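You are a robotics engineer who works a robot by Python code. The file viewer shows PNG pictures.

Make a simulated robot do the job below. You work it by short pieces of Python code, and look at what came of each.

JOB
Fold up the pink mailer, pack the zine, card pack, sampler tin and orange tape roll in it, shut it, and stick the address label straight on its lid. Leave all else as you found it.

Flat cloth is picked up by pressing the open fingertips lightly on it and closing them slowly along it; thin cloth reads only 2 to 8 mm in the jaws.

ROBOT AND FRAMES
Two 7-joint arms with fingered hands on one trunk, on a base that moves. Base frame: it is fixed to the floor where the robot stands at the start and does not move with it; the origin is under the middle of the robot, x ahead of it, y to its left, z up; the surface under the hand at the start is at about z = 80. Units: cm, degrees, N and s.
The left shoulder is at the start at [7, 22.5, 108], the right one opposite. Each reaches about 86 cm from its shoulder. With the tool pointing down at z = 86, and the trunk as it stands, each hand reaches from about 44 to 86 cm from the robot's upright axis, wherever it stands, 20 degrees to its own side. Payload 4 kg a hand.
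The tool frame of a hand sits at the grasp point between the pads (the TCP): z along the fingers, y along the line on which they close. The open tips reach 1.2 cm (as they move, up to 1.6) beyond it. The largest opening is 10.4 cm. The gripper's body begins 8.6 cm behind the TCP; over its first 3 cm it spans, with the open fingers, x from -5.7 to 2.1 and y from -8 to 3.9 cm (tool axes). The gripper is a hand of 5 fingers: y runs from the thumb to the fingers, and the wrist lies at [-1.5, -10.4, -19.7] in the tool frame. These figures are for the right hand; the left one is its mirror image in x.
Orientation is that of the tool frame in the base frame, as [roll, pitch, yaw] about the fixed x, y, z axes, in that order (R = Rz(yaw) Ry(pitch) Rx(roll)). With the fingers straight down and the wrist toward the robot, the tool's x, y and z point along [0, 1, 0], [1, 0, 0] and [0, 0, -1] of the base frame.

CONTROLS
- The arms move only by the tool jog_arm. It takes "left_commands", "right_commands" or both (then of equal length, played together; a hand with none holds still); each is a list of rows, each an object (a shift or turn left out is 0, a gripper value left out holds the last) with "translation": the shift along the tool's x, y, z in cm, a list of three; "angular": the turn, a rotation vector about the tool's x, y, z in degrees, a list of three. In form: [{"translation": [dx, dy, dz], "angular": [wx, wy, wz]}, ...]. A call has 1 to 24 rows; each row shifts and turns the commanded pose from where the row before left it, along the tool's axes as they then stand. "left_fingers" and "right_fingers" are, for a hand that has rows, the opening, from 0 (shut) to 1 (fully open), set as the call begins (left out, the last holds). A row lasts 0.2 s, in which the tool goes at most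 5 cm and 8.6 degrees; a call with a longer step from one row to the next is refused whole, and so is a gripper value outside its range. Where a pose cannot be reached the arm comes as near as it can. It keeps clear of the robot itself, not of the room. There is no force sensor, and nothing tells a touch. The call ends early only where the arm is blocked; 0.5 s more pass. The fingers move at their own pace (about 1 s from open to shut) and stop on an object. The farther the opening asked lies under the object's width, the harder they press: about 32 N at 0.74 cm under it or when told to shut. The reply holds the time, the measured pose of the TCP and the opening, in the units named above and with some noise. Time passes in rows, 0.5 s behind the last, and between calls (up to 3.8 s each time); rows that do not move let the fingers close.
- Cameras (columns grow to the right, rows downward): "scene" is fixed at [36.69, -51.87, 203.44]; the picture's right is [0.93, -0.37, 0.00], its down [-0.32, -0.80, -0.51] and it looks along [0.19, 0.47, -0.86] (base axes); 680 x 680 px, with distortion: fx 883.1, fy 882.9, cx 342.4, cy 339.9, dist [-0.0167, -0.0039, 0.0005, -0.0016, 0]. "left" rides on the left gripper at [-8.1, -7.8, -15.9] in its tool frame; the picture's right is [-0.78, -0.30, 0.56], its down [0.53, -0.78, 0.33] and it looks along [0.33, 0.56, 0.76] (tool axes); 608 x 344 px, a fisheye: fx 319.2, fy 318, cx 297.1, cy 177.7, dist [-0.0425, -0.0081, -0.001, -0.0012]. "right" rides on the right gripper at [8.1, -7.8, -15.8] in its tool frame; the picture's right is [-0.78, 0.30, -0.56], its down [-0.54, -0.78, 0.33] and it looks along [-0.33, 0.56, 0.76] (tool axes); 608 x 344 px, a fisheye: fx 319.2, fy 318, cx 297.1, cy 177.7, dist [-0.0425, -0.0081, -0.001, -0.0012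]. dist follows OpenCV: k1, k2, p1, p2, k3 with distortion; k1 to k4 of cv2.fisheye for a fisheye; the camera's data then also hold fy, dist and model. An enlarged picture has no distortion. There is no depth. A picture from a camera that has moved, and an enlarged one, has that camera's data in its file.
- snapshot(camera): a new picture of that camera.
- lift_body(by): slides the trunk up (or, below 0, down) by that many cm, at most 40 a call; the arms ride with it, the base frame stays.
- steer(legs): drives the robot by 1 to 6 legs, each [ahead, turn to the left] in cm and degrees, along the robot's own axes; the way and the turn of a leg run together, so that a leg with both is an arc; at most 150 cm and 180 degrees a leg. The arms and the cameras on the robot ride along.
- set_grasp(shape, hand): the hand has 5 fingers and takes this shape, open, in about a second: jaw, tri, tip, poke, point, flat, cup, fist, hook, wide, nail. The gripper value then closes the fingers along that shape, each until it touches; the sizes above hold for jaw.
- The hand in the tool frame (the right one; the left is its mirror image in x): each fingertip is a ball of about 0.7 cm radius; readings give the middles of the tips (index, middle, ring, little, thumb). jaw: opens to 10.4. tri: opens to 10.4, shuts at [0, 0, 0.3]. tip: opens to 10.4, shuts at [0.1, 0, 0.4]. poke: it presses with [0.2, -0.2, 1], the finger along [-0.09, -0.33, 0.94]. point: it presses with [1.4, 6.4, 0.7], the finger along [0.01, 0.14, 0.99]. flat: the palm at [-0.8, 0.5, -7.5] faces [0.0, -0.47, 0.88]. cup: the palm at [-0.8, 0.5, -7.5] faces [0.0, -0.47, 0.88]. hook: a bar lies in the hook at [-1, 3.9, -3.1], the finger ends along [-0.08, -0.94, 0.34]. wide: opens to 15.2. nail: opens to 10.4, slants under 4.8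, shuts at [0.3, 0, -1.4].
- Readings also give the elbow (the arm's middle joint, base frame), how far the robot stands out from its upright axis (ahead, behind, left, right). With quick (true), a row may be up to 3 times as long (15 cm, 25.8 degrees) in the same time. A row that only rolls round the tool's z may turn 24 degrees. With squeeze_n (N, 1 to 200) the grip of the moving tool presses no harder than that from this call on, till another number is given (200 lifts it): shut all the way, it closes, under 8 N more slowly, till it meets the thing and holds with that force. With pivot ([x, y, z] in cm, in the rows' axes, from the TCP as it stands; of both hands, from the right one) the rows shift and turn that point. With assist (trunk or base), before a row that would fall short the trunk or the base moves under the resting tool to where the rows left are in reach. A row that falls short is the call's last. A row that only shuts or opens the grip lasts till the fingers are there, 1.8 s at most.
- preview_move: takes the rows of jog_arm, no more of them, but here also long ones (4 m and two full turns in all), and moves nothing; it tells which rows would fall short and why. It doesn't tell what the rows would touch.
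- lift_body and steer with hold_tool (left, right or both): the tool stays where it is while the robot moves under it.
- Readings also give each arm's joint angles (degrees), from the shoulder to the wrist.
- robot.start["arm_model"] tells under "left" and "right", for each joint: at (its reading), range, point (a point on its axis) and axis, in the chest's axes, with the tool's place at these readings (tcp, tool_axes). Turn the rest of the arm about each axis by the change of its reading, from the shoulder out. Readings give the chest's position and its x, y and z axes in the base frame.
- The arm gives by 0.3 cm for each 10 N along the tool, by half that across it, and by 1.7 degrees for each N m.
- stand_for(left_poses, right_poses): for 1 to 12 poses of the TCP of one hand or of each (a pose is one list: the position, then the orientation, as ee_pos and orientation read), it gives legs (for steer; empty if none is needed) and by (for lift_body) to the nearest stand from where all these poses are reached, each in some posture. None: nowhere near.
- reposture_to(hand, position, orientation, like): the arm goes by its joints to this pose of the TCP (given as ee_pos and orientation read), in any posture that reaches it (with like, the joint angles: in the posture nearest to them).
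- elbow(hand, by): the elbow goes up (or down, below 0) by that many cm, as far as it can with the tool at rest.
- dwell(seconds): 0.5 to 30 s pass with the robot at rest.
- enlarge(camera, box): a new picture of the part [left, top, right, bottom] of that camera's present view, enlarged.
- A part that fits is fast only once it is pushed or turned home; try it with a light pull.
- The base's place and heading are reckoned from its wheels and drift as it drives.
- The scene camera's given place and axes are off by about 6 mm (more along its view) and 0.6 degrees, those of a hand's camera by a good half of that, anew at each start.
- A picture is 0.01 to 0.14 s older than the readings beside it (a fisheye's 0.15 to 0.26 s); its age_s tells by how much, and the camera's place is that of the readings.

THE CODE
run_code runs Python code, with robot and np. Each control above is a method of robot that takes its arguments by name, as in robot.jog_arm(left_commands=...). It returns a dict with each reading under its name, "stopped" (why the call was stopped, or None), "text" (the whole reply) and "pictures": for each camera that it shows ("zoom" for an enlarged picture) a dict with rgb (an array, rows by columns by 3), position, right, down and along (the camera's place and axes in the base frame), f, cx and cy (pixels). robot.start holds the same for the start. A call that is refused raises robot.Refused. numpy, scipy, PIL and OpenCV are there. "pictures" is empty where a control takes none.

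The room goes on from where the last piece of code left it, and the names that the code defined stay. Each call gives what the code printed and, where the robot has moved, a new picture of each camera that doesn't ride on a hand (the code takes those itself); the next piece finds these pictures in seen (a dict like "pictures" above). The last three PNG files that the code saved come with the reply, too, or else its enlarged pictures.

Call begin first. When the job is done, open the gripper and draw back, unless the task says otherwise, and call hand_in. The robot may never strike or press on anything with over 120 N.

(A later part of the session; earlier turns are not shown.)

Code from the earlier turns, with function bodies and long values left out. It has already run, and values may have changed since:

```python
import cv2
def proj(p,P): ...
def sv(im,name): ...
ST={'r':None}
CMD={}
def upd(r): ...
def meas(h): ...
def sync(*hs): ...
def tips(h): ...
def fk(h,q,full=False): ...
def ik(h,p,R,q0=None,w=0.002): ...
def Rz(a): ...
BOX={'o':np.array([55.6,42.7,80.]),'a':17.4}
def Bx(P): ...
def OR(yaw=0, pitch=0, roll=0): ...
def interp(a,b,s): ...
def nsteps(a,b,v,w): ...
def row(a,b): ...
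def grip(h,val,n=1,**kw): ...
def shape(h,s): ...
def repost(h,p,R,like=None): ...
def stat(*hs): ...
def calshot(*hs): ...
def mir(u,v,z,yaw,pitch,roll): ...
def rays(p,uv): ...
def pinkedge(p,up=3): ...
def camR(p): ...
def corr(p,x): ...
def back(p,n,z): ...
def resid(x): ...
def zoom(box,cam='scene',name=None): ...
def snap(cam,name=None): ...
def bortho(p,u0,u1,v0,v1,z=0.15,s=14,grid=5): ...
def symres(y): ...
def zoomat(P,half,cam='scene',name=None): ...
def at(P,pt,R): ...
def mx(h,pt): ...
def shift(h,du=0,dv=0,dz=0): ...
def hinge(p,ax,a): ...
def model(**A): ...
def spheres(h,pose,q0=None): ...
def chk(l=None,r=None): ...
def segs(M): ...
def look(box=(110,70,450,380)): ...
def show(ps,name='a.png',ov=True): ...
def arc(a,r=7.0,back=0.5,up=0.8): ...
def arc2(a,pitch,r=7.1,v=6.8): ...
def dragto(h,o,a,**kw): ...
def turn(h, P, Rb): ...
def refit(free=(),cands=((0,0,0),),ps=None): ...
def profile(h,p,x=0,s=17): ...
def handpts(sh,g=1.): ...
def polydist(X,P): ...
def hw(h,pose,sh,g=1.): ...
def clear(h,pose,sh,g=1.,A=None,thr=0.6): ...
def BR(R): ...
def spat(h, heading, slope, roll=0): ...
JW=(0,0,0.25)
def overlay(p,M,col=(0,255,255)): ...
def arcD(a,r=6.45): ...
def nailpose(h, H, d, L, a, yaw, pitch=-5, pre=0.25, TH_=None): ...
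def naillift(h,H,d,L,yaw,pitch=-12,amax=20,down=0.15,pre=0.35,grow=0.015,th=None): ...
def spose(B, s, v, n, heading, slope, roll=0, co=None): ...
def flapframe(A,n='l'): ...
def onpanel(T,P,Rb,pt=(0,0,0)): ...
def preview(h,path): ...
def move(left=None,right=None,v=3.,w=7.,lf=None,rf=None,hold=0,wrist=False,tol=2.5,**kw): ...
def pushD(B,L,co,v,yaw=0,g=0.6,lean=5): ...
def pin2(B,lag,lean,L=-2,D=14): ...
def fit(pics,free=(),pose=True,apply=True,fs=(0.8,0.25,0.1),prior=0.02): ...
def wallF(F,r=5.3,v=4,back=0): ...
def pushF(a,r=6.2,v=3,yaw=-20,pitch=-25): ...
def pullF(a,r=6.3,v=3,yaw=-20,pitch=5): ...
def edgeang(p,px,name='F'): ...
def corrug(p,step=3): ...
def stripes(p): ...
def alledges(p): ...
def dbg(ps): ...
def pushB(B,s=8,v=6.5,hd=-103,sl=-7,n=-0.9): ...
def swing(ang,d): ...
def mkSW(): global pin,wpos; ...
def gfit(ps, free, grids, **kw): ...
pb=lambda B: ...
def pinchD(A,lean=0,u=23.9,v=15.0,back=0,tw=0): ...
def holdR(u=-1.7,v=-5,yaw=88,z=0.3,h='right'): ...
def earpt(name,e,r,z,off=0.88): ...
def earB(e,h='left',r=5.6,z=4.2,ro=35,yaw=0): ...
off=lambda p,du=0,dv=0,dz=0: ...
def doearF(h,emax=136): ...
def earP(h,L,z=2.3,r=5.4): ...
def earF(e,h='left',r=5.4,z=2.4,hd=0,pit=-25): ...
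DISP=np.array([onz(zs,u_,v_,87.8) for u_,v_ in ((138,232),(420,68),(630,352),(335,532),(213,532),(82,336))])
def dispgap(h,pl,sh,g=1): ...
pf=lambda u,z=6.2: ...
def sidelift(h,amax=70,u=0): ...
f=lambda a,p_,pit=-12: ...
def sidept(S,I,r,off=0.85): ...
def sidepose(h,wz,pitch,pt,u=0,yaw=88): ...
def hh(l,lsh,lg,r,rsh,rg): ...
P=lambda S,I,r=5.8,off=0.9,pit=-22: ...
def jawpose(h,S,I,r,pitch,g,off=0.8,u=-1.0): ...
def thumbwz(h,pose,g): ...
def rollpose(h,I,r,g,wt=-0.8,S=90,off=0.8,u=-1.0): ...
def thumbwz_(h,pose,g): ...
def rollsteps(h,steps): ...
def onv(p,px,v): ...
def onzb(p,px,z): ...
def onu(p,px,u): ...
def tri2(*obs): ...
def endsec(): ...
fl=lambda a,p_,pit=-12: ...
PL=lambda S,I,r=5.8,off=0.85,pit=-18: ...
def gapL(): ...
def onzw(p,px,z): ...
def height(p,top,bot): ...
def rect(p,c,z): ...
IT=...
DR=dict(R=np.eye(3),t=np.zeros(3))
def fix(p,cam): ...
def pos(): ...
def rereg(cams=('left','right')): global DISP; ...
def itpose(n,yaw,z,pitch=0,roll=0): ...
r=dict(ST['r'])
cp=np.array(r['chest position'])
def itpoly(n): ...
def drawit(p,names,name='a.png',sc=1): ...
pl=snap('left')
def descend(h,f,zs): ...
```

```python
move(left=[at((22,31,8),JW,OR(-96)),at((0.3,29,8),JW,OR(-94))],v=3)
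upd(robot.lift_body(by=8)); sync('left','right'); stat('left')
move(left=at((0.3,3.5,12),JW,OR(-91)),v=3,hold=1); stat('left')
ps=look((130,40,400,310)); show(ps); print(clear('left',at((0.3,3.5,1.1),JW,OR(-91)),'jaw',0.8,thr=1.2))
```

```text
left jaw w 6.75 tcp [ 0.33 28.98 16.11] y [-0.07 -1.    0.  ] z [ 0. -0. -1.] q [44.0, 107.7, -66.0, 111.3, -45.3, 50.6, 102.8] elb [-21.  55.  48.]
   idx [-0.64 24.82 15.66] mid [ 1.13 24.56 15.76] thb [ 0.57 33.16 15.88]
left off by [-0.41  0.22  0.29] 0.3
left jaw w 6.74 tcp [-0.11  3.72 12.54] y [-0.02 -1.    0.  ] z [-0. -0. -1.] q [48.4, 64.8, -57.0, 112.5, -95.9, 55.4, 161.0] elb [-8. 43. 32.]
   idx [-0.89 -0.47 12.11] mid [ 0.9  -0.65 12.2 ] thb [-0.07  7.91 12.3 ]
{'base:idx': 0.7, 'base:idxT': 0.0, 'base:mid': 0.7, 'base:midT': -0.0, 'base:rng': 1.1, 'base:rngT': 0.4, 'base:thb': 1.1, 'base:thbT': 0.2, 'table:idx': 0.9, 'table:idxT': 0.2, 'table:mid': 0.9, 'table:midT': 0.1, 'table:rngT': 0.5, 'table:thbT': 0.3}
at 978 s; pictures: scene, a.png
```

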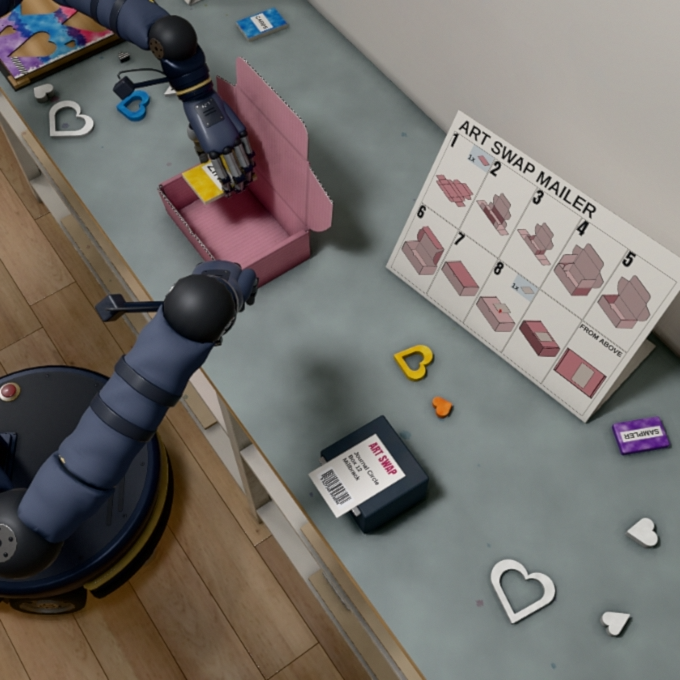

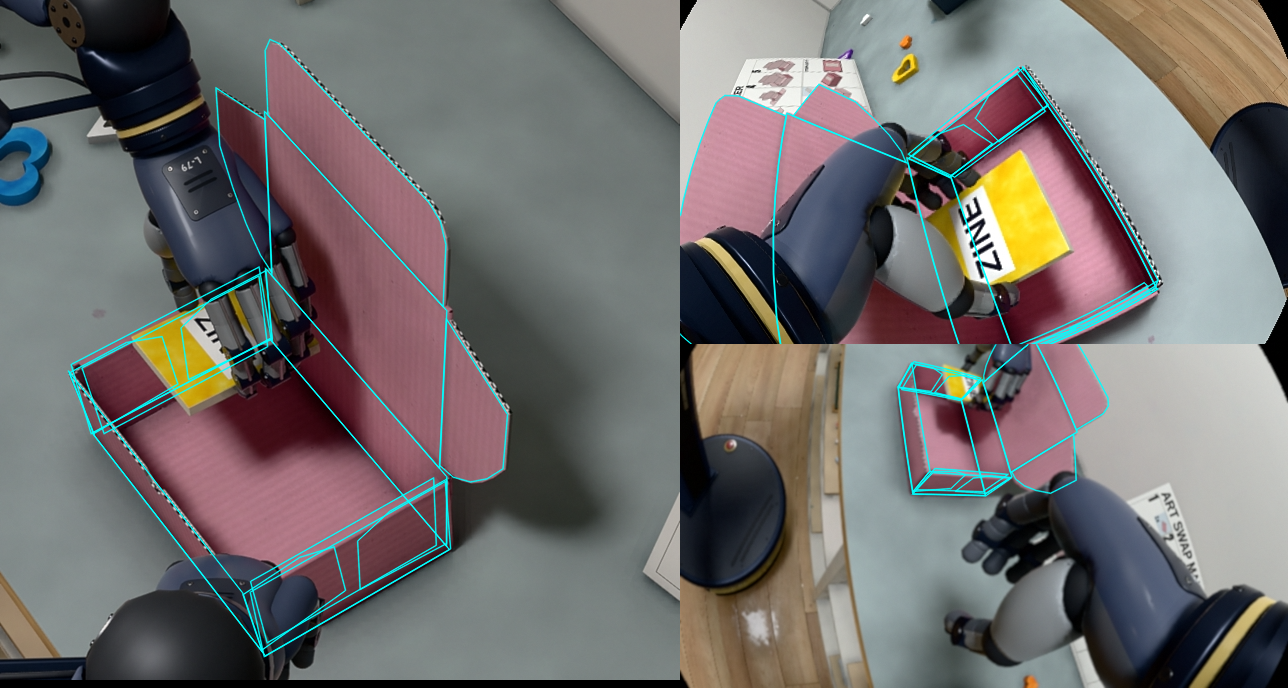

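```python
fz=lambda z:at((1.0,3.6,z),JW,OR(-91))
move(left=fz(2.2),v=1.5); descend('left',fz,(1.2,0.85)); stat('left')
grip('left',0.79,4,squeeze_n=200); move(left=fz(12),v=1.5); snap('left','a.png')
move(left=at((0.5,29,12),JW,OR(-94)),v=3); stat('left')
r=dict(ST['r']); cp=np.array(r['chest position']); q0=np.array(r['left_joint angles'])
for dz in (0,-4,-8):
    ST['r']=dict(r); ST['r']['chest position']=cp+[0,0,dz]
    for pp in (itpose('cards',0,0.8),itpose('cards',0,8),itpose('cards',0,0.8,0,-6),itpose('cards',0,0.8,0,6)):
        for qq in ([57,51,-78,20,-56,35,144],[40,55,-60,30,110,-30,-20]):
            q,e=ik('left',*pp,q0=np.array(qq,float)); print(dz,np.round(q),round(e,2),np.round(Bx(fk('left',q,True)[2][3])),end=' | ')
        print()
ST['r']=r
```

```text
1.2 1.51 [1.35 1.37 1.75 1.52]
0.85 1.23 [1.08 1.11 1.49 1.17]
left jaw w 6.73 tcp [1.01 3.57 1.48] y [-0.02 -1.    0.01] z [ 0.   -0.01 -1.  ] q [38.8, 59.0, -60.8, 101.1, -100.0, 44.4, 151.4] elb [-9. 42. 28.]
   idx [ 0.5  -0.6   1.08] mid [ 2.06 -0.65  1.11] thb [0.88 7.79 1.17]
left jaw w 8.15 tcp [ 0.42 28.99 12.19] y [-0.07 -1.    0.01] z [-0.   -0.01 -1.  ] q [35.7, 104.7, -65.2, 109.0, -42.7, 45.0, 97.1] elb [-19.  55.  48.]
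   idx [-0.43 24.23 11.77] mid [ 1.25 24.03 11.83] thb [ 0.82 33.89 11.86]
0 [ 59.  58. -83.  20. -61.  33. 155.] 0.0 [-6. 39. 32.] | 0 [ 54.  57. -64.  20. 103. -35. -23.] 0.0 [-6. 39. 31.] | 
0 [  77.   68. -105.   39.  -65.   33.  170.] 0.01 [-7. 44. 38.] | 0 [ 57.  68. -64.  39.  91. -41.  -7.] 0.0 [-8. 44. 35.] | 
0 [ 58.  53. -75.   7. -53.  40. 142.] 0.45 [-5. 37. 31.] | 0 [ 56.  52. -58.   7. 111. -41. -37.] 0.45 [-5. 37. 31.] | 
0 [ 63.  61. -95.  30. -71.  27. 170.] 0.0 [-6. 41. 34.] | 0 [ 54.  60. -69.  30.  90. -32.  -8.] 0.0 [-7. 41. 32.] | 
-4 [ 64.  65. -87.  33. -70.  33. 167.] 0.0 [-6. 43. 31.] | -4 [ 55.  64. -65.  33.  95. -37. -12.] 0.0 [-7. 43. 29.] | 
-4 [  99.   69. -134.   44.  -53.   32.  170.] 0.01 [-7. 44. 38.] | -4 [ 60.  71. -63.  44.  86. -45.  -3.] 0.0 [-8. 45. 32.] | 
-4 [ 61.  62. -80.  24. -59.  38. 155.] 0.0 [-6. 41. 30.] | -4 [ 55.  61. -61.  24. 105. -41. -23.] 0.0 [-6. 41. 29.] | 
-4 [  86.   62. -137.   39.  -48.   22.  170.] 0.01 [-5. 41. 35.] | -4 [ 55.  66. -68.  39.  83. -36.  -1.] 0.0 [-7. 43. 30.] | 
-8 [  82.   69. -112.   40.  -62.   32.  170.] 0.01 [-7. 44. 31.] | -8 [ 57.  68. -64.  40.  90. -41.  -6.] 0.0 [-8. 44. 27.] | 
-8 [ 110.   68. -145.   45.  -51.   35.  170.] 0.25 [-7. 44. 37.] | -8 [ 63.  73. -61.  46.  83. -51.  -2.] 0.0 [-8. 46. 30.] | 
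-8 [ 67.  68. -83.  33. -66.  40. 163.] 0.0 [-7. 44. 28.] | -8 [ 57.  67. -61.  33. 100. -44. -15.] 0.0 [-7. 44. 27.] | 
-8 [  97.   64. -145.   42.  -47.   25.  170.] 0.5 [-5. 42. 34.] | -8 [ 57.  69. -65.  45.  79. -41.   2.] 0.0 [-8. 45. 27.] |
at 987 s; pictures: scene, a.png
```

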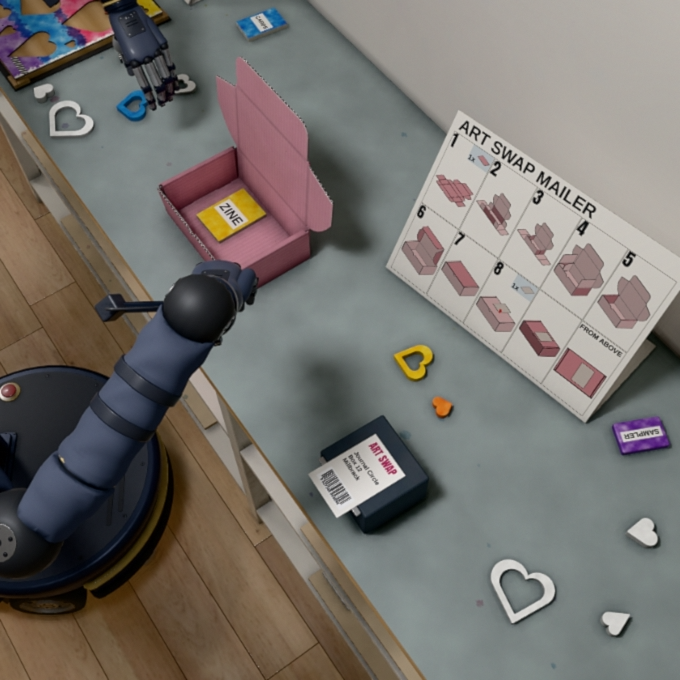

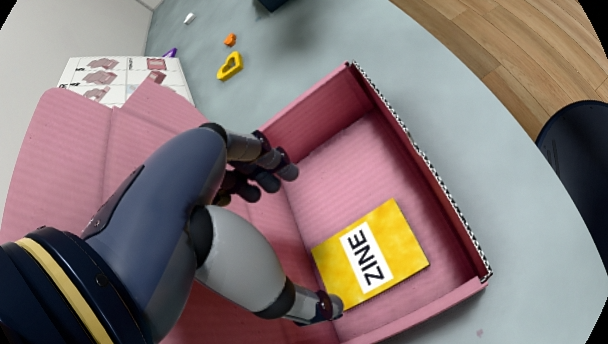

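```python
upd(robot.lift_body(by=-2)); sync('left','right')
move(left=[at((16,34,7),JW,OR(-85)),at((26,39,5),JW,OR(-50))],v=3,lf=1.0); stat('left')
move(left=itpose('cards',0,4),v=2,w=5,hold=2); stat('left')
pl=snap('left'); drawit(pl,['cards'],'a.png',2)
```

```text
left jaw w 10.39 tcp [26.17 38.89  5.31] y [ 0.64 -0.77 -0.  ] z [-0.  0. -1.] q [48.5, 71.9, -58.9, 43.5, -57.9, 54.3, 116.0] elb [-9. 47. 33.]
   idx [29.51 33.93  5.01] mid [30.79 35.03  4.9 ] thb [22.46 43.48  5.12]
left jaw w 10.39 tcp [32.86 42.66  4.42] y [ 0.99 -0.11  0.  ] z [ 0. -0. -1.] q [58.1, 66.2, -71.2, 35.8, -82.2, 36.8, 169.9] elb [-7. 43. 33.]
   idx [38.7  41.39  4.15] mid [38.86 43.08  4.04] thb [27.   43.41  4.2 ]
at 993 s; pictures: scene, a.png
```

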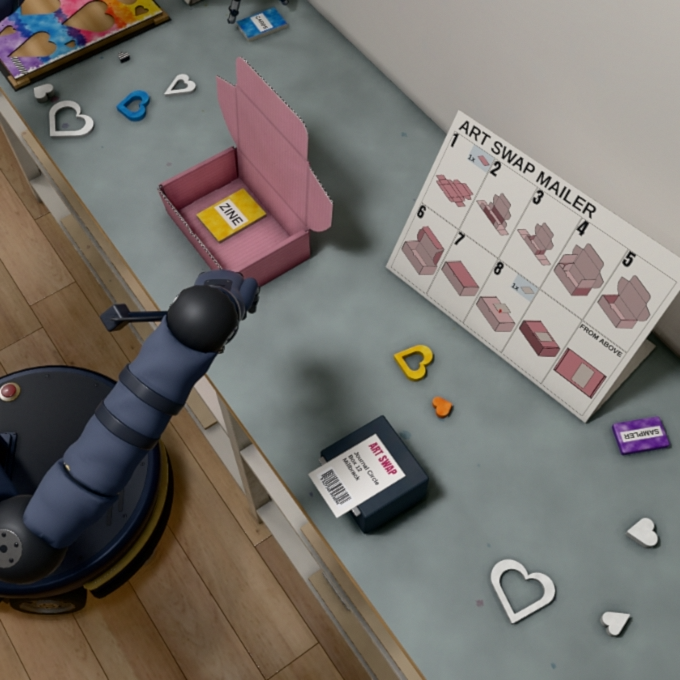

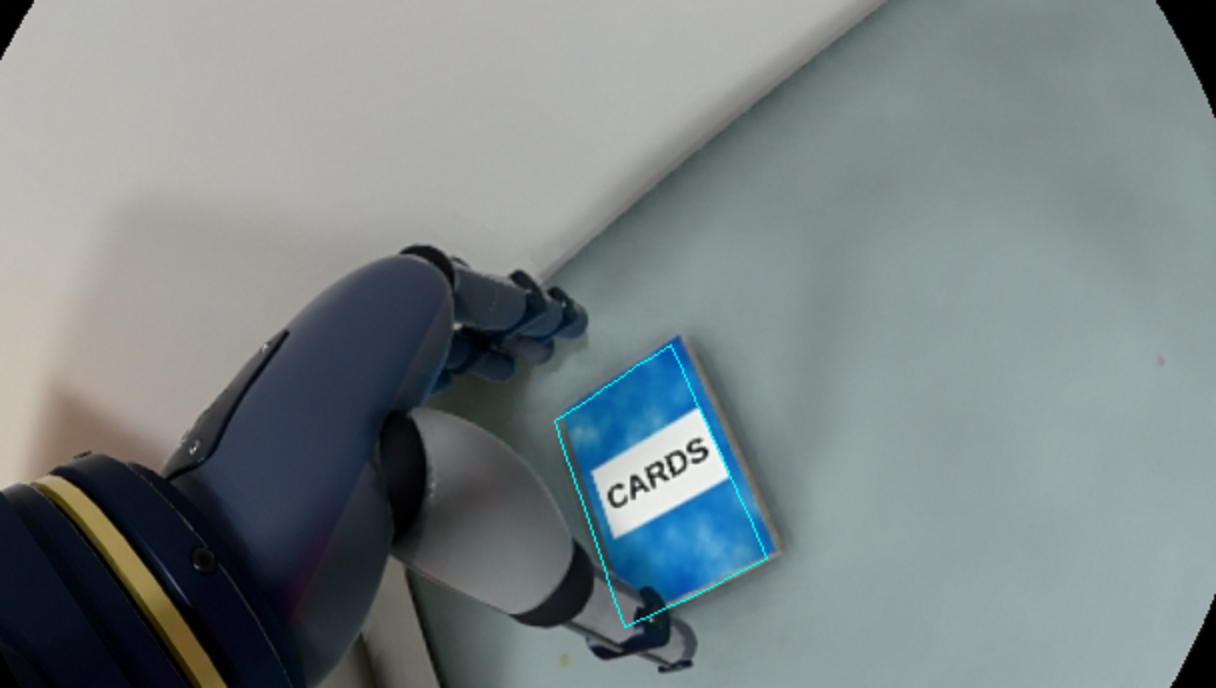

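```python
print(onzb(pl,(276,138),0),onzb(pl,(400,32),0),onzb(pl,(340,168),1),onzb(pl,(388,274),1),onzb(pl,(281,208),1))
IT['cards']['c']=IT['cards']['c']+Rz(BOX['a'])@np.array([0,-0.45,0])
move(left=itpose('cards',0,2),v=1,hold=1); stat('left')
descend('left',lambda z:itpose('cards',0,z),(1.1,0.75))
print(grip('left',0.0,6,squeeze_n=12)); stat('left')
move(left=off(CMD['left'],-1,0,3),v=0.7,hold=1); stat('left'); snap('left','a.png')
```

```text
[44.94 42.57  0.  ] [44.99 26.9   0.  ] [36.94 38.85  1.  ] [28.26 39.88  1.  ] [37.53 44.66  1.  ]
left jaw w 10.39 tcp [32.9  42.11  2.2 ] y [ 0.99 -0.11  0.  ] z [ 0. -0. -1.] q [56.2, 63.6, -70.5, 32.7, -80.6, 35.1, 167.8] elb [-7. 42. 32.]
   idx [38.74 40.83  1.93] mid [38.91 42.51  1.82] thb [27.05 42.86  1.98]
1.1 0.95 [0.93 0.82 1.23 0.98]
0.75 0.83 [0.83 0.72 1.13 0.84]
8.51
left jaw w 8.51 tcp [33.01 42.01  1.06] y [ 0.99 -0.12  0.01] z [ 0.01 -0.   -1.  ] q [55.1, 61.6, -69.3, 29.2, -78.7, 34.4, 164.4] elb [-6. 41. 31.]
   idx [37.88 40.94  0.63] mid [38.12 42.5   0.78] thb [28.1  42.63  0.69]
left jaw w 8.48 tcp [32.02 42.06  4.03] y [ 0.99 -0.11  0.  ] z [ 0.  0. -1.] q [72.0, 69.3, -101.3, 42.1, -67.9, 29.6, 172.9] elb [-7. 44. 36.]
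   idx [36.89 41.    3.59] mid [37.12 42.57  3.74] thb [27.1  42.66  3.67]
at 999 s; pictures: scene, a.png
```

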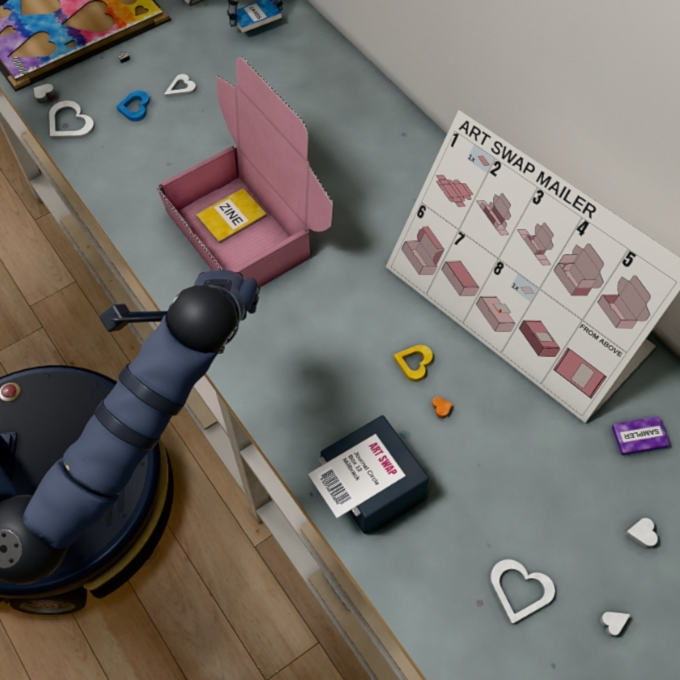

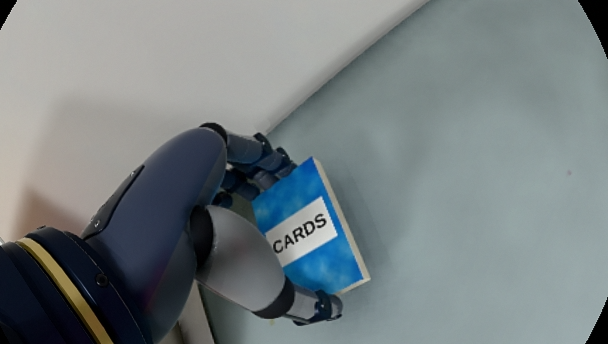

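```python
move(left=[at((28,40,5),JW,OR(-40)),at((18,35,7),JW,OR(-80)),at((0.5,29,12),JW,OR(-94))],v=3); stat('left')
fz=lambda z:at((0.8,3.2,z),JW,OR(-92))
move(left=fz(12),v=3); print(clear('left',fz(1.9),'jaw',0.95,thr=1.0)); move(left=fz(3.2),v=1.5); descend('left',fz,(2.1,1.75)); stat('left')
grip('left',0.93,4,squeeze_n=200); move(left=fz(12),v=1.5); snap('left','a.png')
move(left=at((-6,22,14),JW,OR(-94)),v=3,lf=0.5); stat('left')
```

```text
left jaw w 8.51 tcp [ 0.47 29.33 12.11] y [-0.07 -1.    0.  ] z [ 0. -0. -1.] q [65.5, 104.6, -85.7, 109.9, -52.6, 53.4, 105.3] elb [-21.  56.  43.]
   idx [-0.38 24.42 11.66] mid [ 1.18 24.31 11.67] thb [ 0.87 34.27 11.76]
{'base:idxT': 0.8, 'base:midT': 0.8, 'base:thbT': 1.0, 'table:midT': 0.9}
2.1 2.0 [1.76 1.88 2.26 1.92]
1.75 1.86 [1.65 1.77 2.17 1.76]
left jaw w 8.51 tcp [0.64 3.24 2.11] y [-0.04 -1.    0.01] z [ 0.   -0.01 -1.  ] q [59.1, 63.1, -83.2, 104.1, -93.2, 38.1, 154.2] elb [-7. 42. 31.]
   idx [-0.18 -1.65  1.65] mid [ 1.56 -1.69  1.77] thb [0.78 8.23 1.76]
left jaw w 5.07 tcp [-6.12 22.15 14.11] y [-0.07 -1.    0.  ] z [ 0.01 -0.   -1.  ] q [62.0, 105.8, -79.5, 128.4, -64.1, 45.4, 126.2] elb [-22.  56.  43.]
   idx [-6.94 18.89 13.75] mid [-5.25 18.83 13.7 ] thb [-5.92 25.44 13.83]
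at 1014 s; pictures: scene, a.png
```

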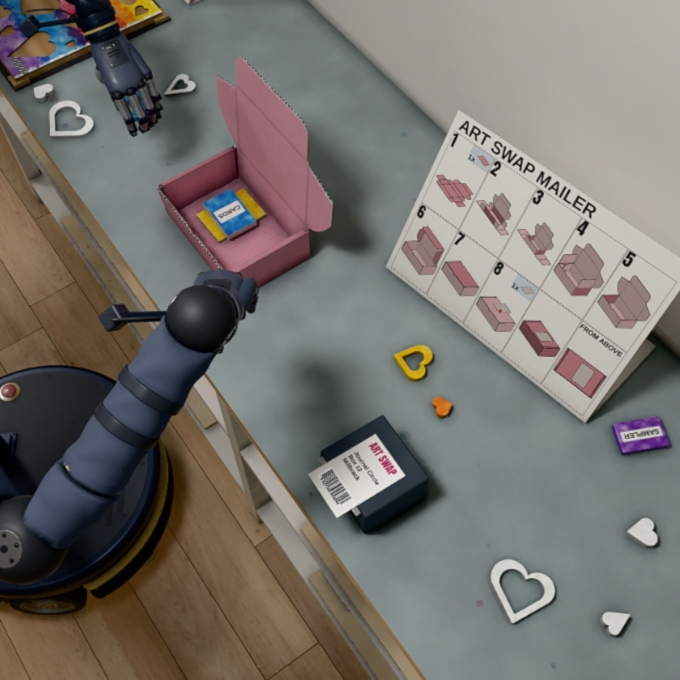

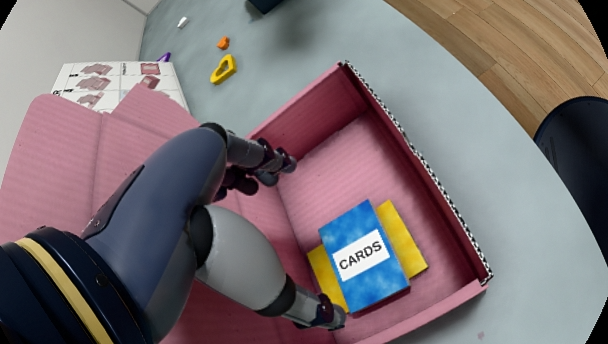

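```python
upd(robot.lift_body(by=20)); sync('left','right')
move(left=at((-3,2,34),JW,OR(-115))); stat()
upd(robot.steer(legs=[[0,-62],[39,0]])); pos()
upd(robot.steer(legs=[[0,95]])); pos(); sync('left','right'); stat()
sc=snap('scene'); pl=snap('left'); pr=snap('right'); show([sc,pl,pr])
```

```text
left jaw w 5.17 tcp [-3.22  1.99 34.27] y [-0.42 -0.91 -0.  ] z [-0.    0.01 -1.  ] q [70.6, 62.0, -76.7, 109.2, -75.6, 60.6, 137.5] elb [-5. 41. 55.]
   idx [-5.14 -0.76 33.89] mid [-3.59 -1.4  33.82] thb [-1.71  5.1  34.02]
right jaw w 3.16 tcp [-18.6  -29.76  45.19] y [ 0.59  0.81 -0.  ] z [-0. -0. -1.] q [65.5, 44.0, -46.3, 99.2, 98.9, -88.3, -36.2] elb [-51. -43.  51.]
   idx [-17.69 -27.59  44.74] mid [-16.37 -28.59  44.85] thb [-20.   -31.74  44.9 ]
robot [5.9, 0.84, -82.9] box-frame [-56.5 -27.6] -96.1 chest z 60.150000000000006
robot [5.91, 1.07, 11.3] box-frame [-56.4 -27.3] -1.9 chest z 60.06
left jaw w 5.17 tcp [ -9.7  -10.17  34.35] y [ 0.1  -0.99 -0.01] z [-0.01  0.01 -1.  ] q [70.6, 62.1, -76.6, 109.3, -75.7, 60.6, 137.7] elb [-31.  22.  55.]
   idx [ -9.94 -13.52  33.96] mid [ -8.28 -13.27  33.89] thb [-10.    -6.73  34.11]
right jaw w 3.16 tcp [ -6.77 -45.15  45.28] y [0.09 1.   0.  ] z [ 0.  0. -1.] q [65.5, 44.0, -46.3, 99.2, 98.9, -88.4, -36.2] elb [-28. -73.  51.]
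   idx [ -7.1  -42.81  44.83] mid [ -5.45 -42.99  44.95] thb [ -6.96 -47.56  44.99]
at 1029 s; pictures: scene, a.png
```

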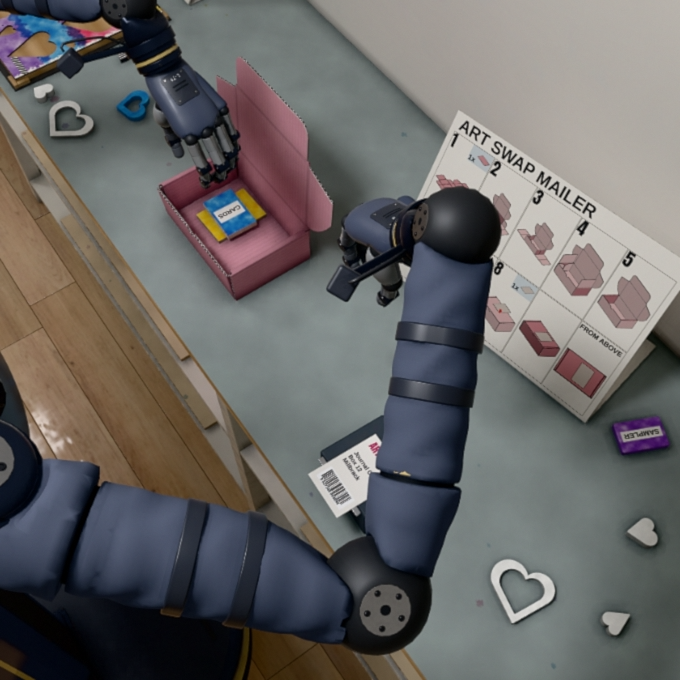

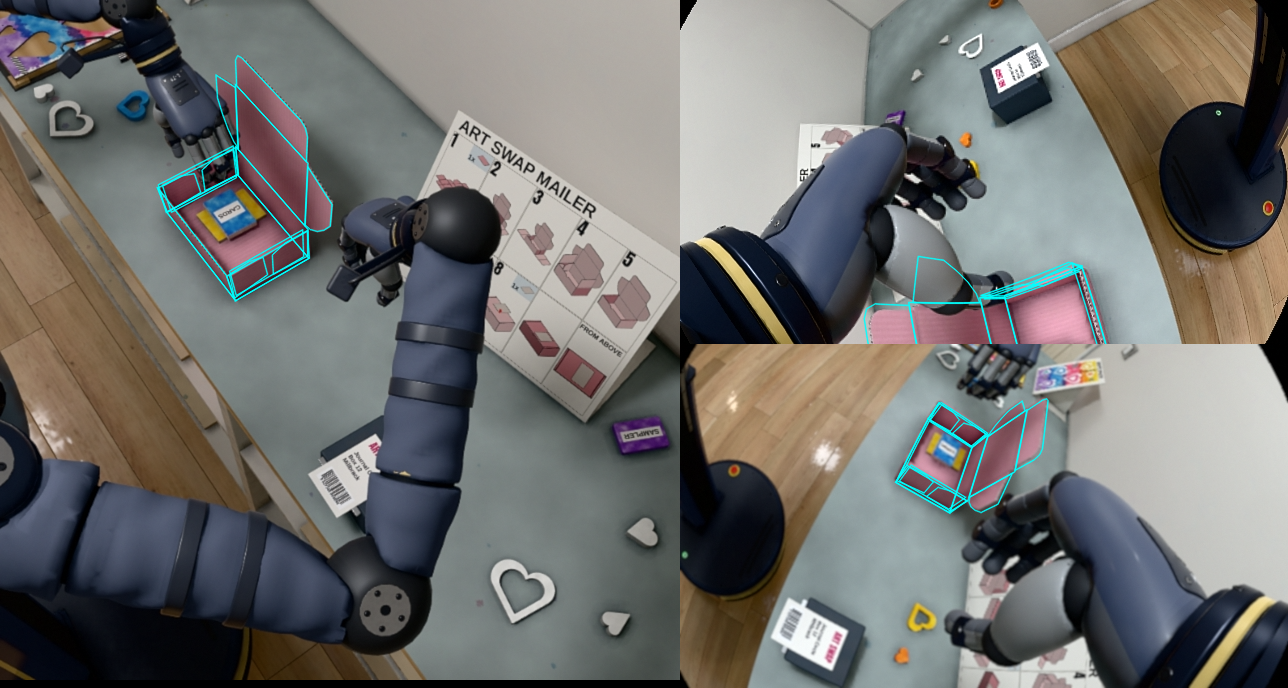

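```python
upd(robot.steer(legs=[[4,0],[0,18]])); pos(); sync('left','right')
upd(robot.lift_body(by=-16)); sync('left','right'); stat()
move(right=at((-4,-40,24),JW,OR(70)))
rereg(); sc=snap('scene'); pl=snap('left'); pr=snap('right'); show([sc,pl,pr])
print(Bx(IT['tin']['c']),onzb(sc,(587,421),0),onzb(sc,(655,346),0),onzb(sc,(387,267),0))
r=dict(ST['r']); cp=np.array(r['chest position'])
for dz in (0,-4,-8):
    ST['r']=dict(r); ST['r']['chest position']=cp+[0,0,dz]
    for pp in (itpose('tin',0,0.8),itpose('tin',0,8),at((-13,-87,1),JW,OR(-20)),at((0,3,3),JW,OR(88)),at((0,-5,1),JW,OR(88))):
        q,e=ik('right',*pp,q0=np.array([50,55,-60,40,95,-40,0.])); print(dz,np.round(q),round(e,2),np.round(Bx(fk('right',q,True)[2][3])))
ST['r']=r
```

```text
robot [9.63, 1.39, 29.3] box-frame [-52.7 -27.9] 16.1 chest z 59.97999999999999
left jaw w 5.17 tcp [-13.71   3.57  18.34] y [ 0.41 -0.91 -0.  ] z [-0.01 -0.   -1.  ] q [70.8, 62.1, -76.9, 109.3, -75.6, 60.5, 137.6] elb [-44.  27.  39.]
   idx [-12.9    0.31  17.97] mid [-11.4    1.05  17.9 ] thb [-15.06   6.75  18.09]
right jaw w 3.16 tcp [  0.01 -28.97  29.34] y [-0.22  0.98  0.  ] z [-0.  0. -1.] q [65.6, 44.1, -46.4, 99.2, 98.9, -88.3, -36.2] elb [-11. -62.  35.]
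   idx [ -1.03 -26.84  28.89] mid [  0.6  -26.51  29.  ] thb [  0.58 -31.32  29.05]
fit d [ 0.01 -0.04 -0.02] {} med 0.04
fit d [-0.67  0.93 -0.34] {} med 0.16
drift [-0.87  0.75  0.  ] -0.34
[ 29.74 -69.11   0.96] [ 25.07 -62.39   0.  ] [ 43.38 -59.02   0.  ] [ 17.35 -21.02  -0.  ]
0 [ 64.  34. -76.   7.  74. -33.  22.] 0.85 [ -9. -57.  32.]
0 [ 68.  46. -74.  30.  61. -44.  36.] 0.0 [-10. -64.  35.]
0 [  25.  106. -100.   97.  126.   20.   -4.] 0.0 [-32. -80.  50.]
0 [ 63.  -7. -80.  44.  79. -46. -29.] 0.0 [-12. -35.  30.]
0 [ 59.   9. -81.  63.  75. -45. -24.] 0.0 [-10. -44.  28.]
-4 [ 67.  41. -76.  20.  67. -39.  30.] 0.0 [-10. -61.  30.]
-4 [ 70.  50. -72.  37.  58. -50.  37.] 0.0 [-11. -65.  33.]
-4 [ 24. 112. -97. 101. 126.  17.  -5.] 0.0 [-34. -80.  50.]
-4 [ 66.  -4. -80.  50.  79. -49. -24.] 0.0 [-11. -36.  27.]
-4 [ 62.  11. -80.  69.  75. -48. -19.] 0.0 [ -9. -44.  25.]
-8 [ 68.  47. -73.  32.  60. -45.  36.] 0.0 [-11. -64.  28.]
-8 [ 73.  52. -70.  41.  57. -55.  37.] 0.0 [-11. -66.  30.]
-8 [ 24. 119. -94. 105. 125.  13.  -3.] 0.0 [-36. -79.  49.]
-8 [ 70.  -3. -79.  55.  79. -52. -19.] 0.0 [-10. -36.  25.]
-8 [ 66.  12. -80.  73.  76. -52. -16.] 0.0 [ -8. -45.  23.]
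at 1036 s; pictures: scene, a.png
```

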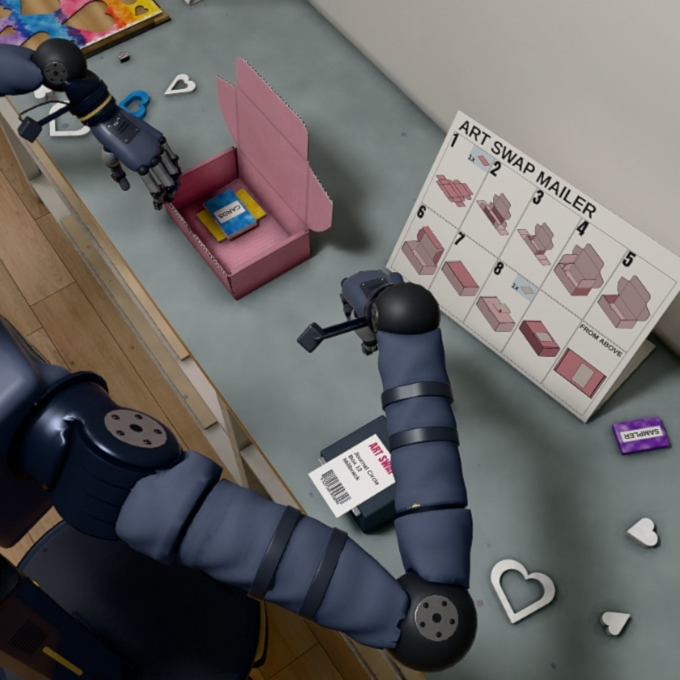

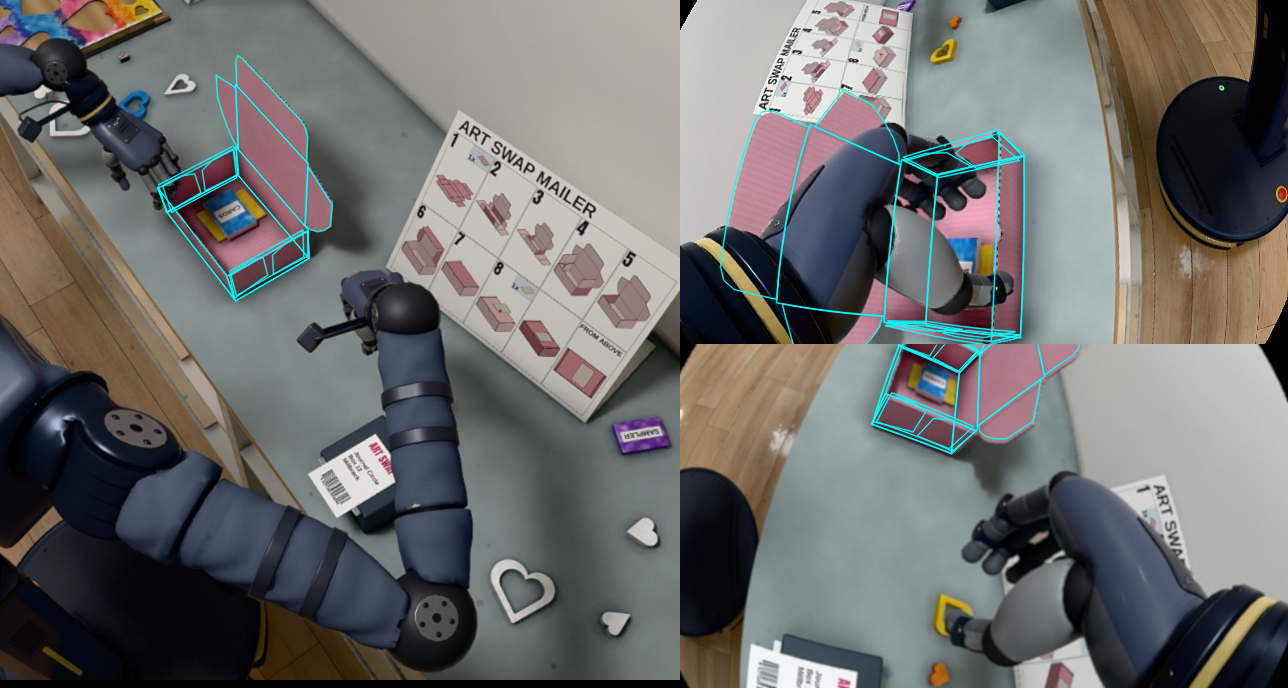

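```python
TENT=np.array([[17.35,-21.0,0],[25.07,-62.4,0],[34.2,-60.7,26.8],[26.5,-19.3,26.8]])
def tentgap(h,pose,sh='jaw',g=1):
    X,r_,N=hw(h,pose,sh,g); d=polydist(X,TENT)-r_; i=d.argmin(); return round(float(d[i]),1),N[i]
for roll in (-8,0,8):
    pp=itpose('tin',0,0.8,0,roll); print(roll,tentgap('right',pp,g=0.9),np.round(Bx(pp[0]+pp[1]@np.array([8.4,-8.3,-17])),1))
upd(robot.lift_body(by=-6)); sync('left','right')
way=[at((4,-58,18),JW,OR(30)),at((16,-70,14),JW,OR(-15)),itpose('tin',0,8)]
print([tentgap('right',w) for w in way])
move(right=way,v=3,rf=0.9,hold=2); stat('right')
pr=snap('right'); drawit(pr,['tin'],'a.png',2)
```

```text
-8 (0.4, 'cam') [ 26.9 -55.9  16.7]
0 (2.1, 'cam') [ 25.9 -58.   18. ]
8 (3.7, 'thbT') [ 24.8 -60.2  19.1]
[(17.8, 'rng'), (11.1, 'idxT'), (4.5, 'cam')]
right jaw w 9.56 tcp [ 29.72 -69.1    8.33] y [ 0.9  -0.43  0.  ] z [ 0. -0. -1.] q [62.8, 47.4, -44.8, 39.7, 41.2, -58.2, 32.1] elb [-11. -65.  29.]
   idx [ 34.81 -70.89   7.98] mid [ 34.17 -72.51   7.94] thb [ 24.69 -66.68   7.99]
at 1042 s; pictures: scene, a.png
```

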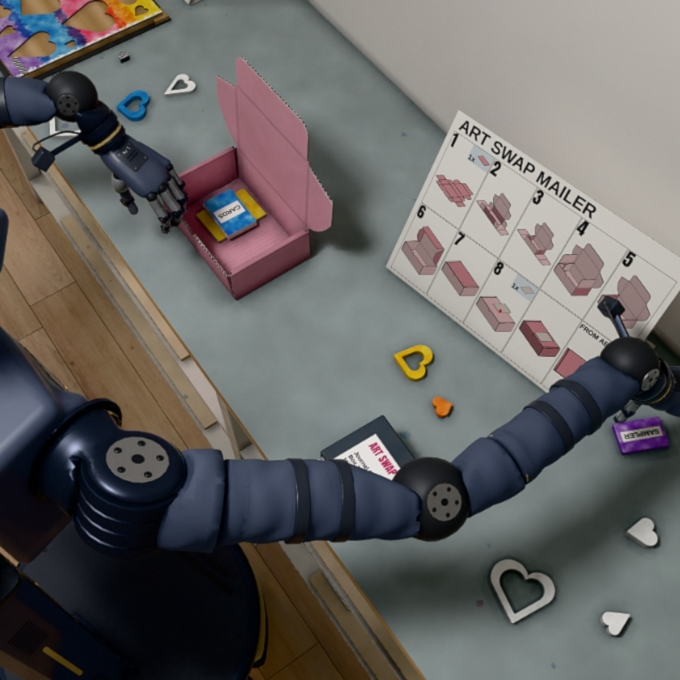

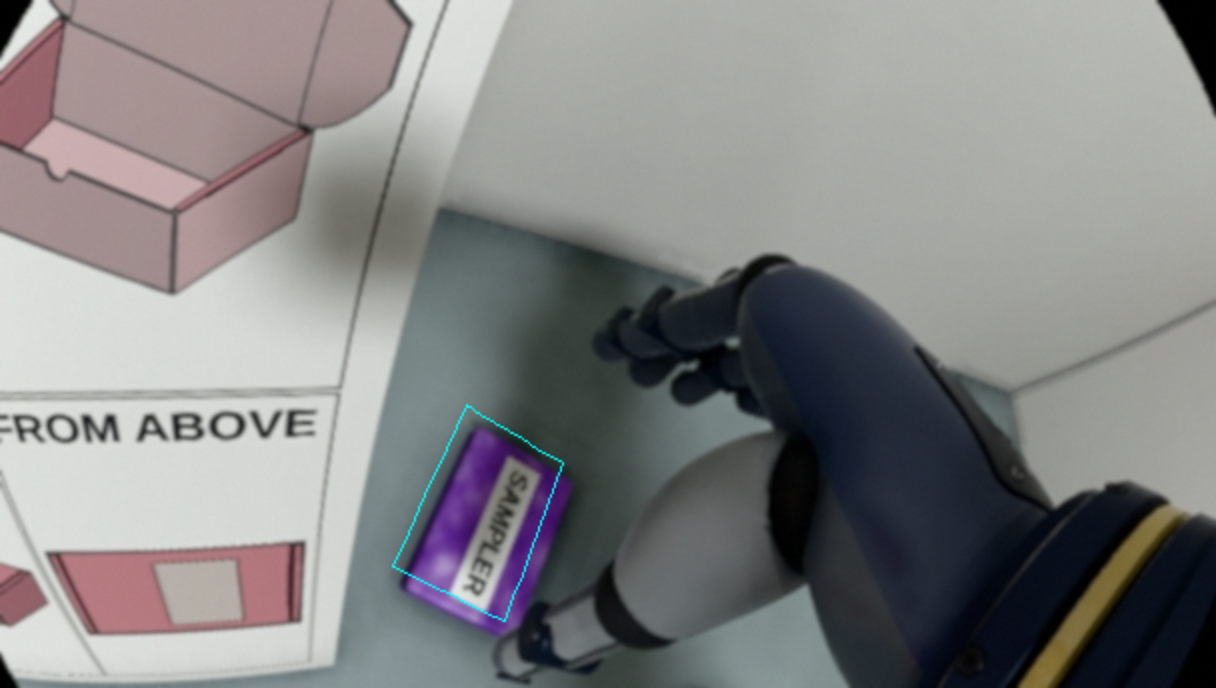

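```python
zt=zoomat(IT['tin']['c'],70,'right','a.png')
C=[onzw(pr,np.array(x)/2,0.96) for x in [(403,577),(478,425),(573,479),(503,636)]]
c=np.mean(C,0); e=(C[1]-C[0]+C[2]-C[3])/2; print(Bx(c),np.linalg.norm(e),np.linalg.norm(C[2]-C[1]),np.degrees(np.arctan2(e[1],e[0])),IT['tin']['a'])
print('foot',onzb(pr,(167,332.5),0))
```

```text
[ 29.09 -69.45   0.96] 7.4174517988382505 4.933448330025127 -15.643497992643281 -12.635593358859502
foot [ 23.5  -62.99   0.  ]
at 1042 s; pictures: a.png
```

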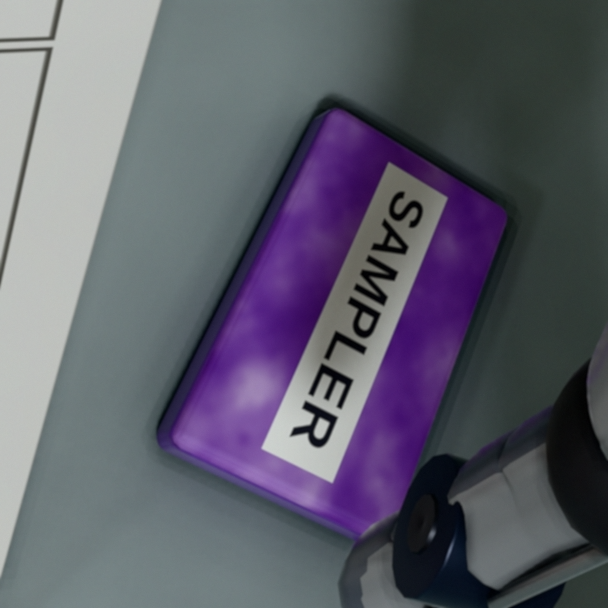

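```python
C=[onzw(zt,x,0.96) for x in [(262,448),(388,162),(448,196),(333,483)]]
c=np.mean(C,0); e=(C[1]-C[0]+C[2]-C[3])/2; IT['tin']['c']=c; IT['tin']['a']=np.degrees(np.arctan2(e[1],e[0])); print(Bx(c),IT['tin']['a'])
TENT=TENT+[-1.3,-0.6,0]
ft=lambda z:itpose('tin',0,z,0,5)
print(tentgap('right',ft(0.7),g=0.87))
move(right=ft(4),v=1.5,rf=0.87); move(right=ft(2),v=1,hold=1); snap('right','b.png')
descend('right',ft,(1.1,0.75))
print(grip('right',0.0,6,squeeze_n=12)); stat('right')
move(right=off(CMD['right'],-0.5,-0.5,3),v=0.7,hold=1); stat('right'); snap('right','a.png')
```

```text
[ 28.9  -69.7    0.96] -13.195497561887029
(2.6, 'cam')
1.1 1.17 [1.07 0.9  1.01 1.15]
0.75 0.86 [0.78 0.62 0.73 0.81]
6.94
right jaw w 6.94 tcp [ 28.9  -69.76   1.1 ] y [ 0.9  -0.44  0.01] z [ 0.04  0.07 -1.  ] q [55.3, 45.9, -41.3, 34.8, 44.8, -47.2, 31.4] elb [-12. -65.  26.]
   idx [ 33.12 -71.15   0.77] mid [ 32.36 -72.63   0.71] thb [ 25.24 -67.91   0.73]
right jaw w 6.93 tcp [ 28.43 -70.18   3.94] y [ 0.9  -0.44 -0.  ] z [ 0.04  0.08 -1.  ] q [54.9, 49.3, -40.4, 41.1, 45.2, -51.8, 32.8] elb [-13. -66.  26.]
   idx [ 32.65 -71.57   3.59] mid [ 31.96 -73.07   3.41] thb [ 24.77 -68.33   3.59]
at 1048 s; pictures: scene, b.png, a.png
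```

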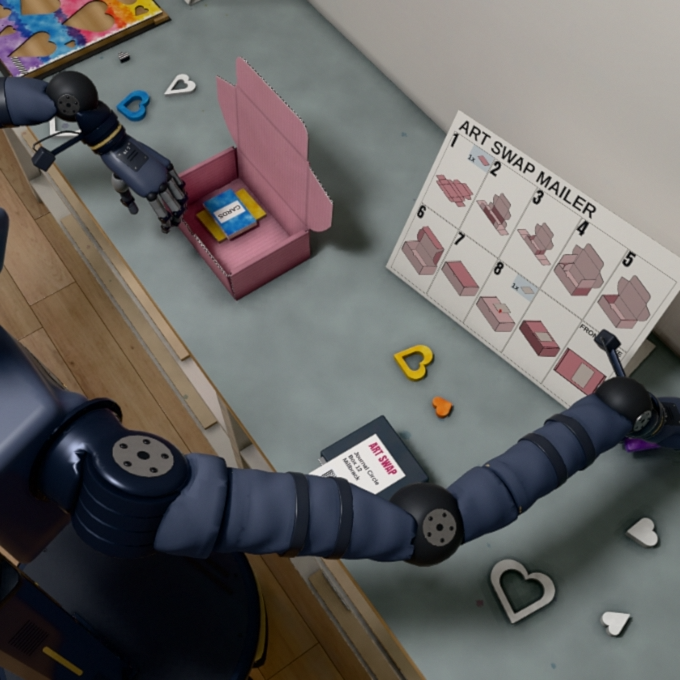

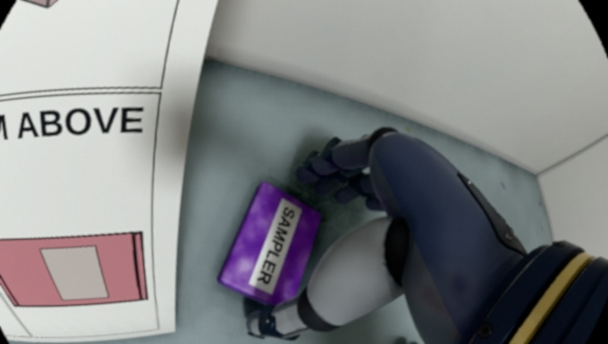

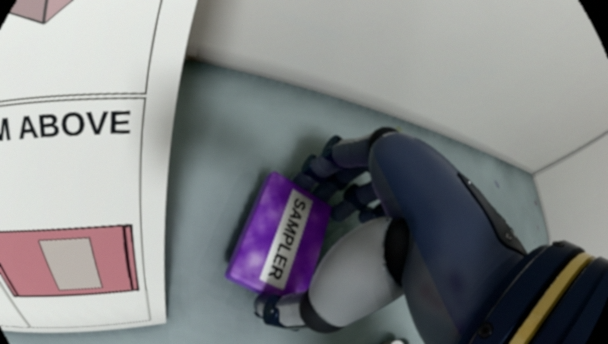

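```python
way=[at((24,-71,8),JW,OR(-26,0,5)),at((12,-68,15),JW,OR(-10,0,5)),at((2,-50,17),JW,OR(35,0,5)),at((-1,-25,15),JW,OR(75,0,5))]
print([(tentgap('right',w),dispgap('right',w,'jaw')) for w in way])
move(left=at((-20,16,16),JW,OR(-65)))
move(right=way,v=3); stat()
move(right=at((0.4,2.8,12),JW,OR(88,0,5)),v=3,hold=1); stat('right')
ps=look((130,40,400,310)); fit(ps[1:],(),apply=False); show(ps); print(clear('right',at((0.4,2.8,2.85),JW,OR(88,0,5)),'jaw',0.8,thr=1.2))
```

```text
[((8.6, 'thbT'), 18.6), ((11.3, 'idxT'), 14.0), ((16.5, 'rng'), 7.8), ((15.3, 'litT'), 12.3)]
left off by [-0.46  0.06  0.02] 0.5
left jaw w 5.14 tcp [-20.5   16.08  16.36] y [ 0.43 -0.9  -0.  ] z [-0. -0. -1.] q [68.1, 81.7, -69.6, 104.8, -60.5, 71.5, 115.9] elb [-54.  27.  36.]
   idx [-19.61  12.84  15.99] mid [-18.12  13.62  15.93] thb [-21.92  19.22  16.1 ]
right jaw w 7.04 tcp [ -1.   -25.1   15.09] y [ 0.26  0.96 -0.  ] z [-0.08  0.02 -1.  ] q [52.3, 41.4, -47.2, 109.6, 74.7, -75.9, -2.7] elb [-12. -63.  24.]
   idx [ -0.44 -20.69  14.72] mid [  1.16 -21.09  14.55] thb [ -2.23 -28.99  14.81]
right jaw w 7.05 tcp [ 0.62  3.01 12.3 ] y [0.04 1.   0.  ] z [-0.08  0.   -1.  ] q [70.3, -4.9, -63.7, 53.5, 74.6, -65.8, -21.0] elb [-10. -35.  28.]
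   idx [ 0.21  7.37 11.94] mid [ 1.82  7.4  11.78] thb [ 0.61 -1.13 11.93]
fit d [ 0.35 -0.32 -0.33] {} med 0.14
{}
at 1058 s; pictures: scene, a.png
```

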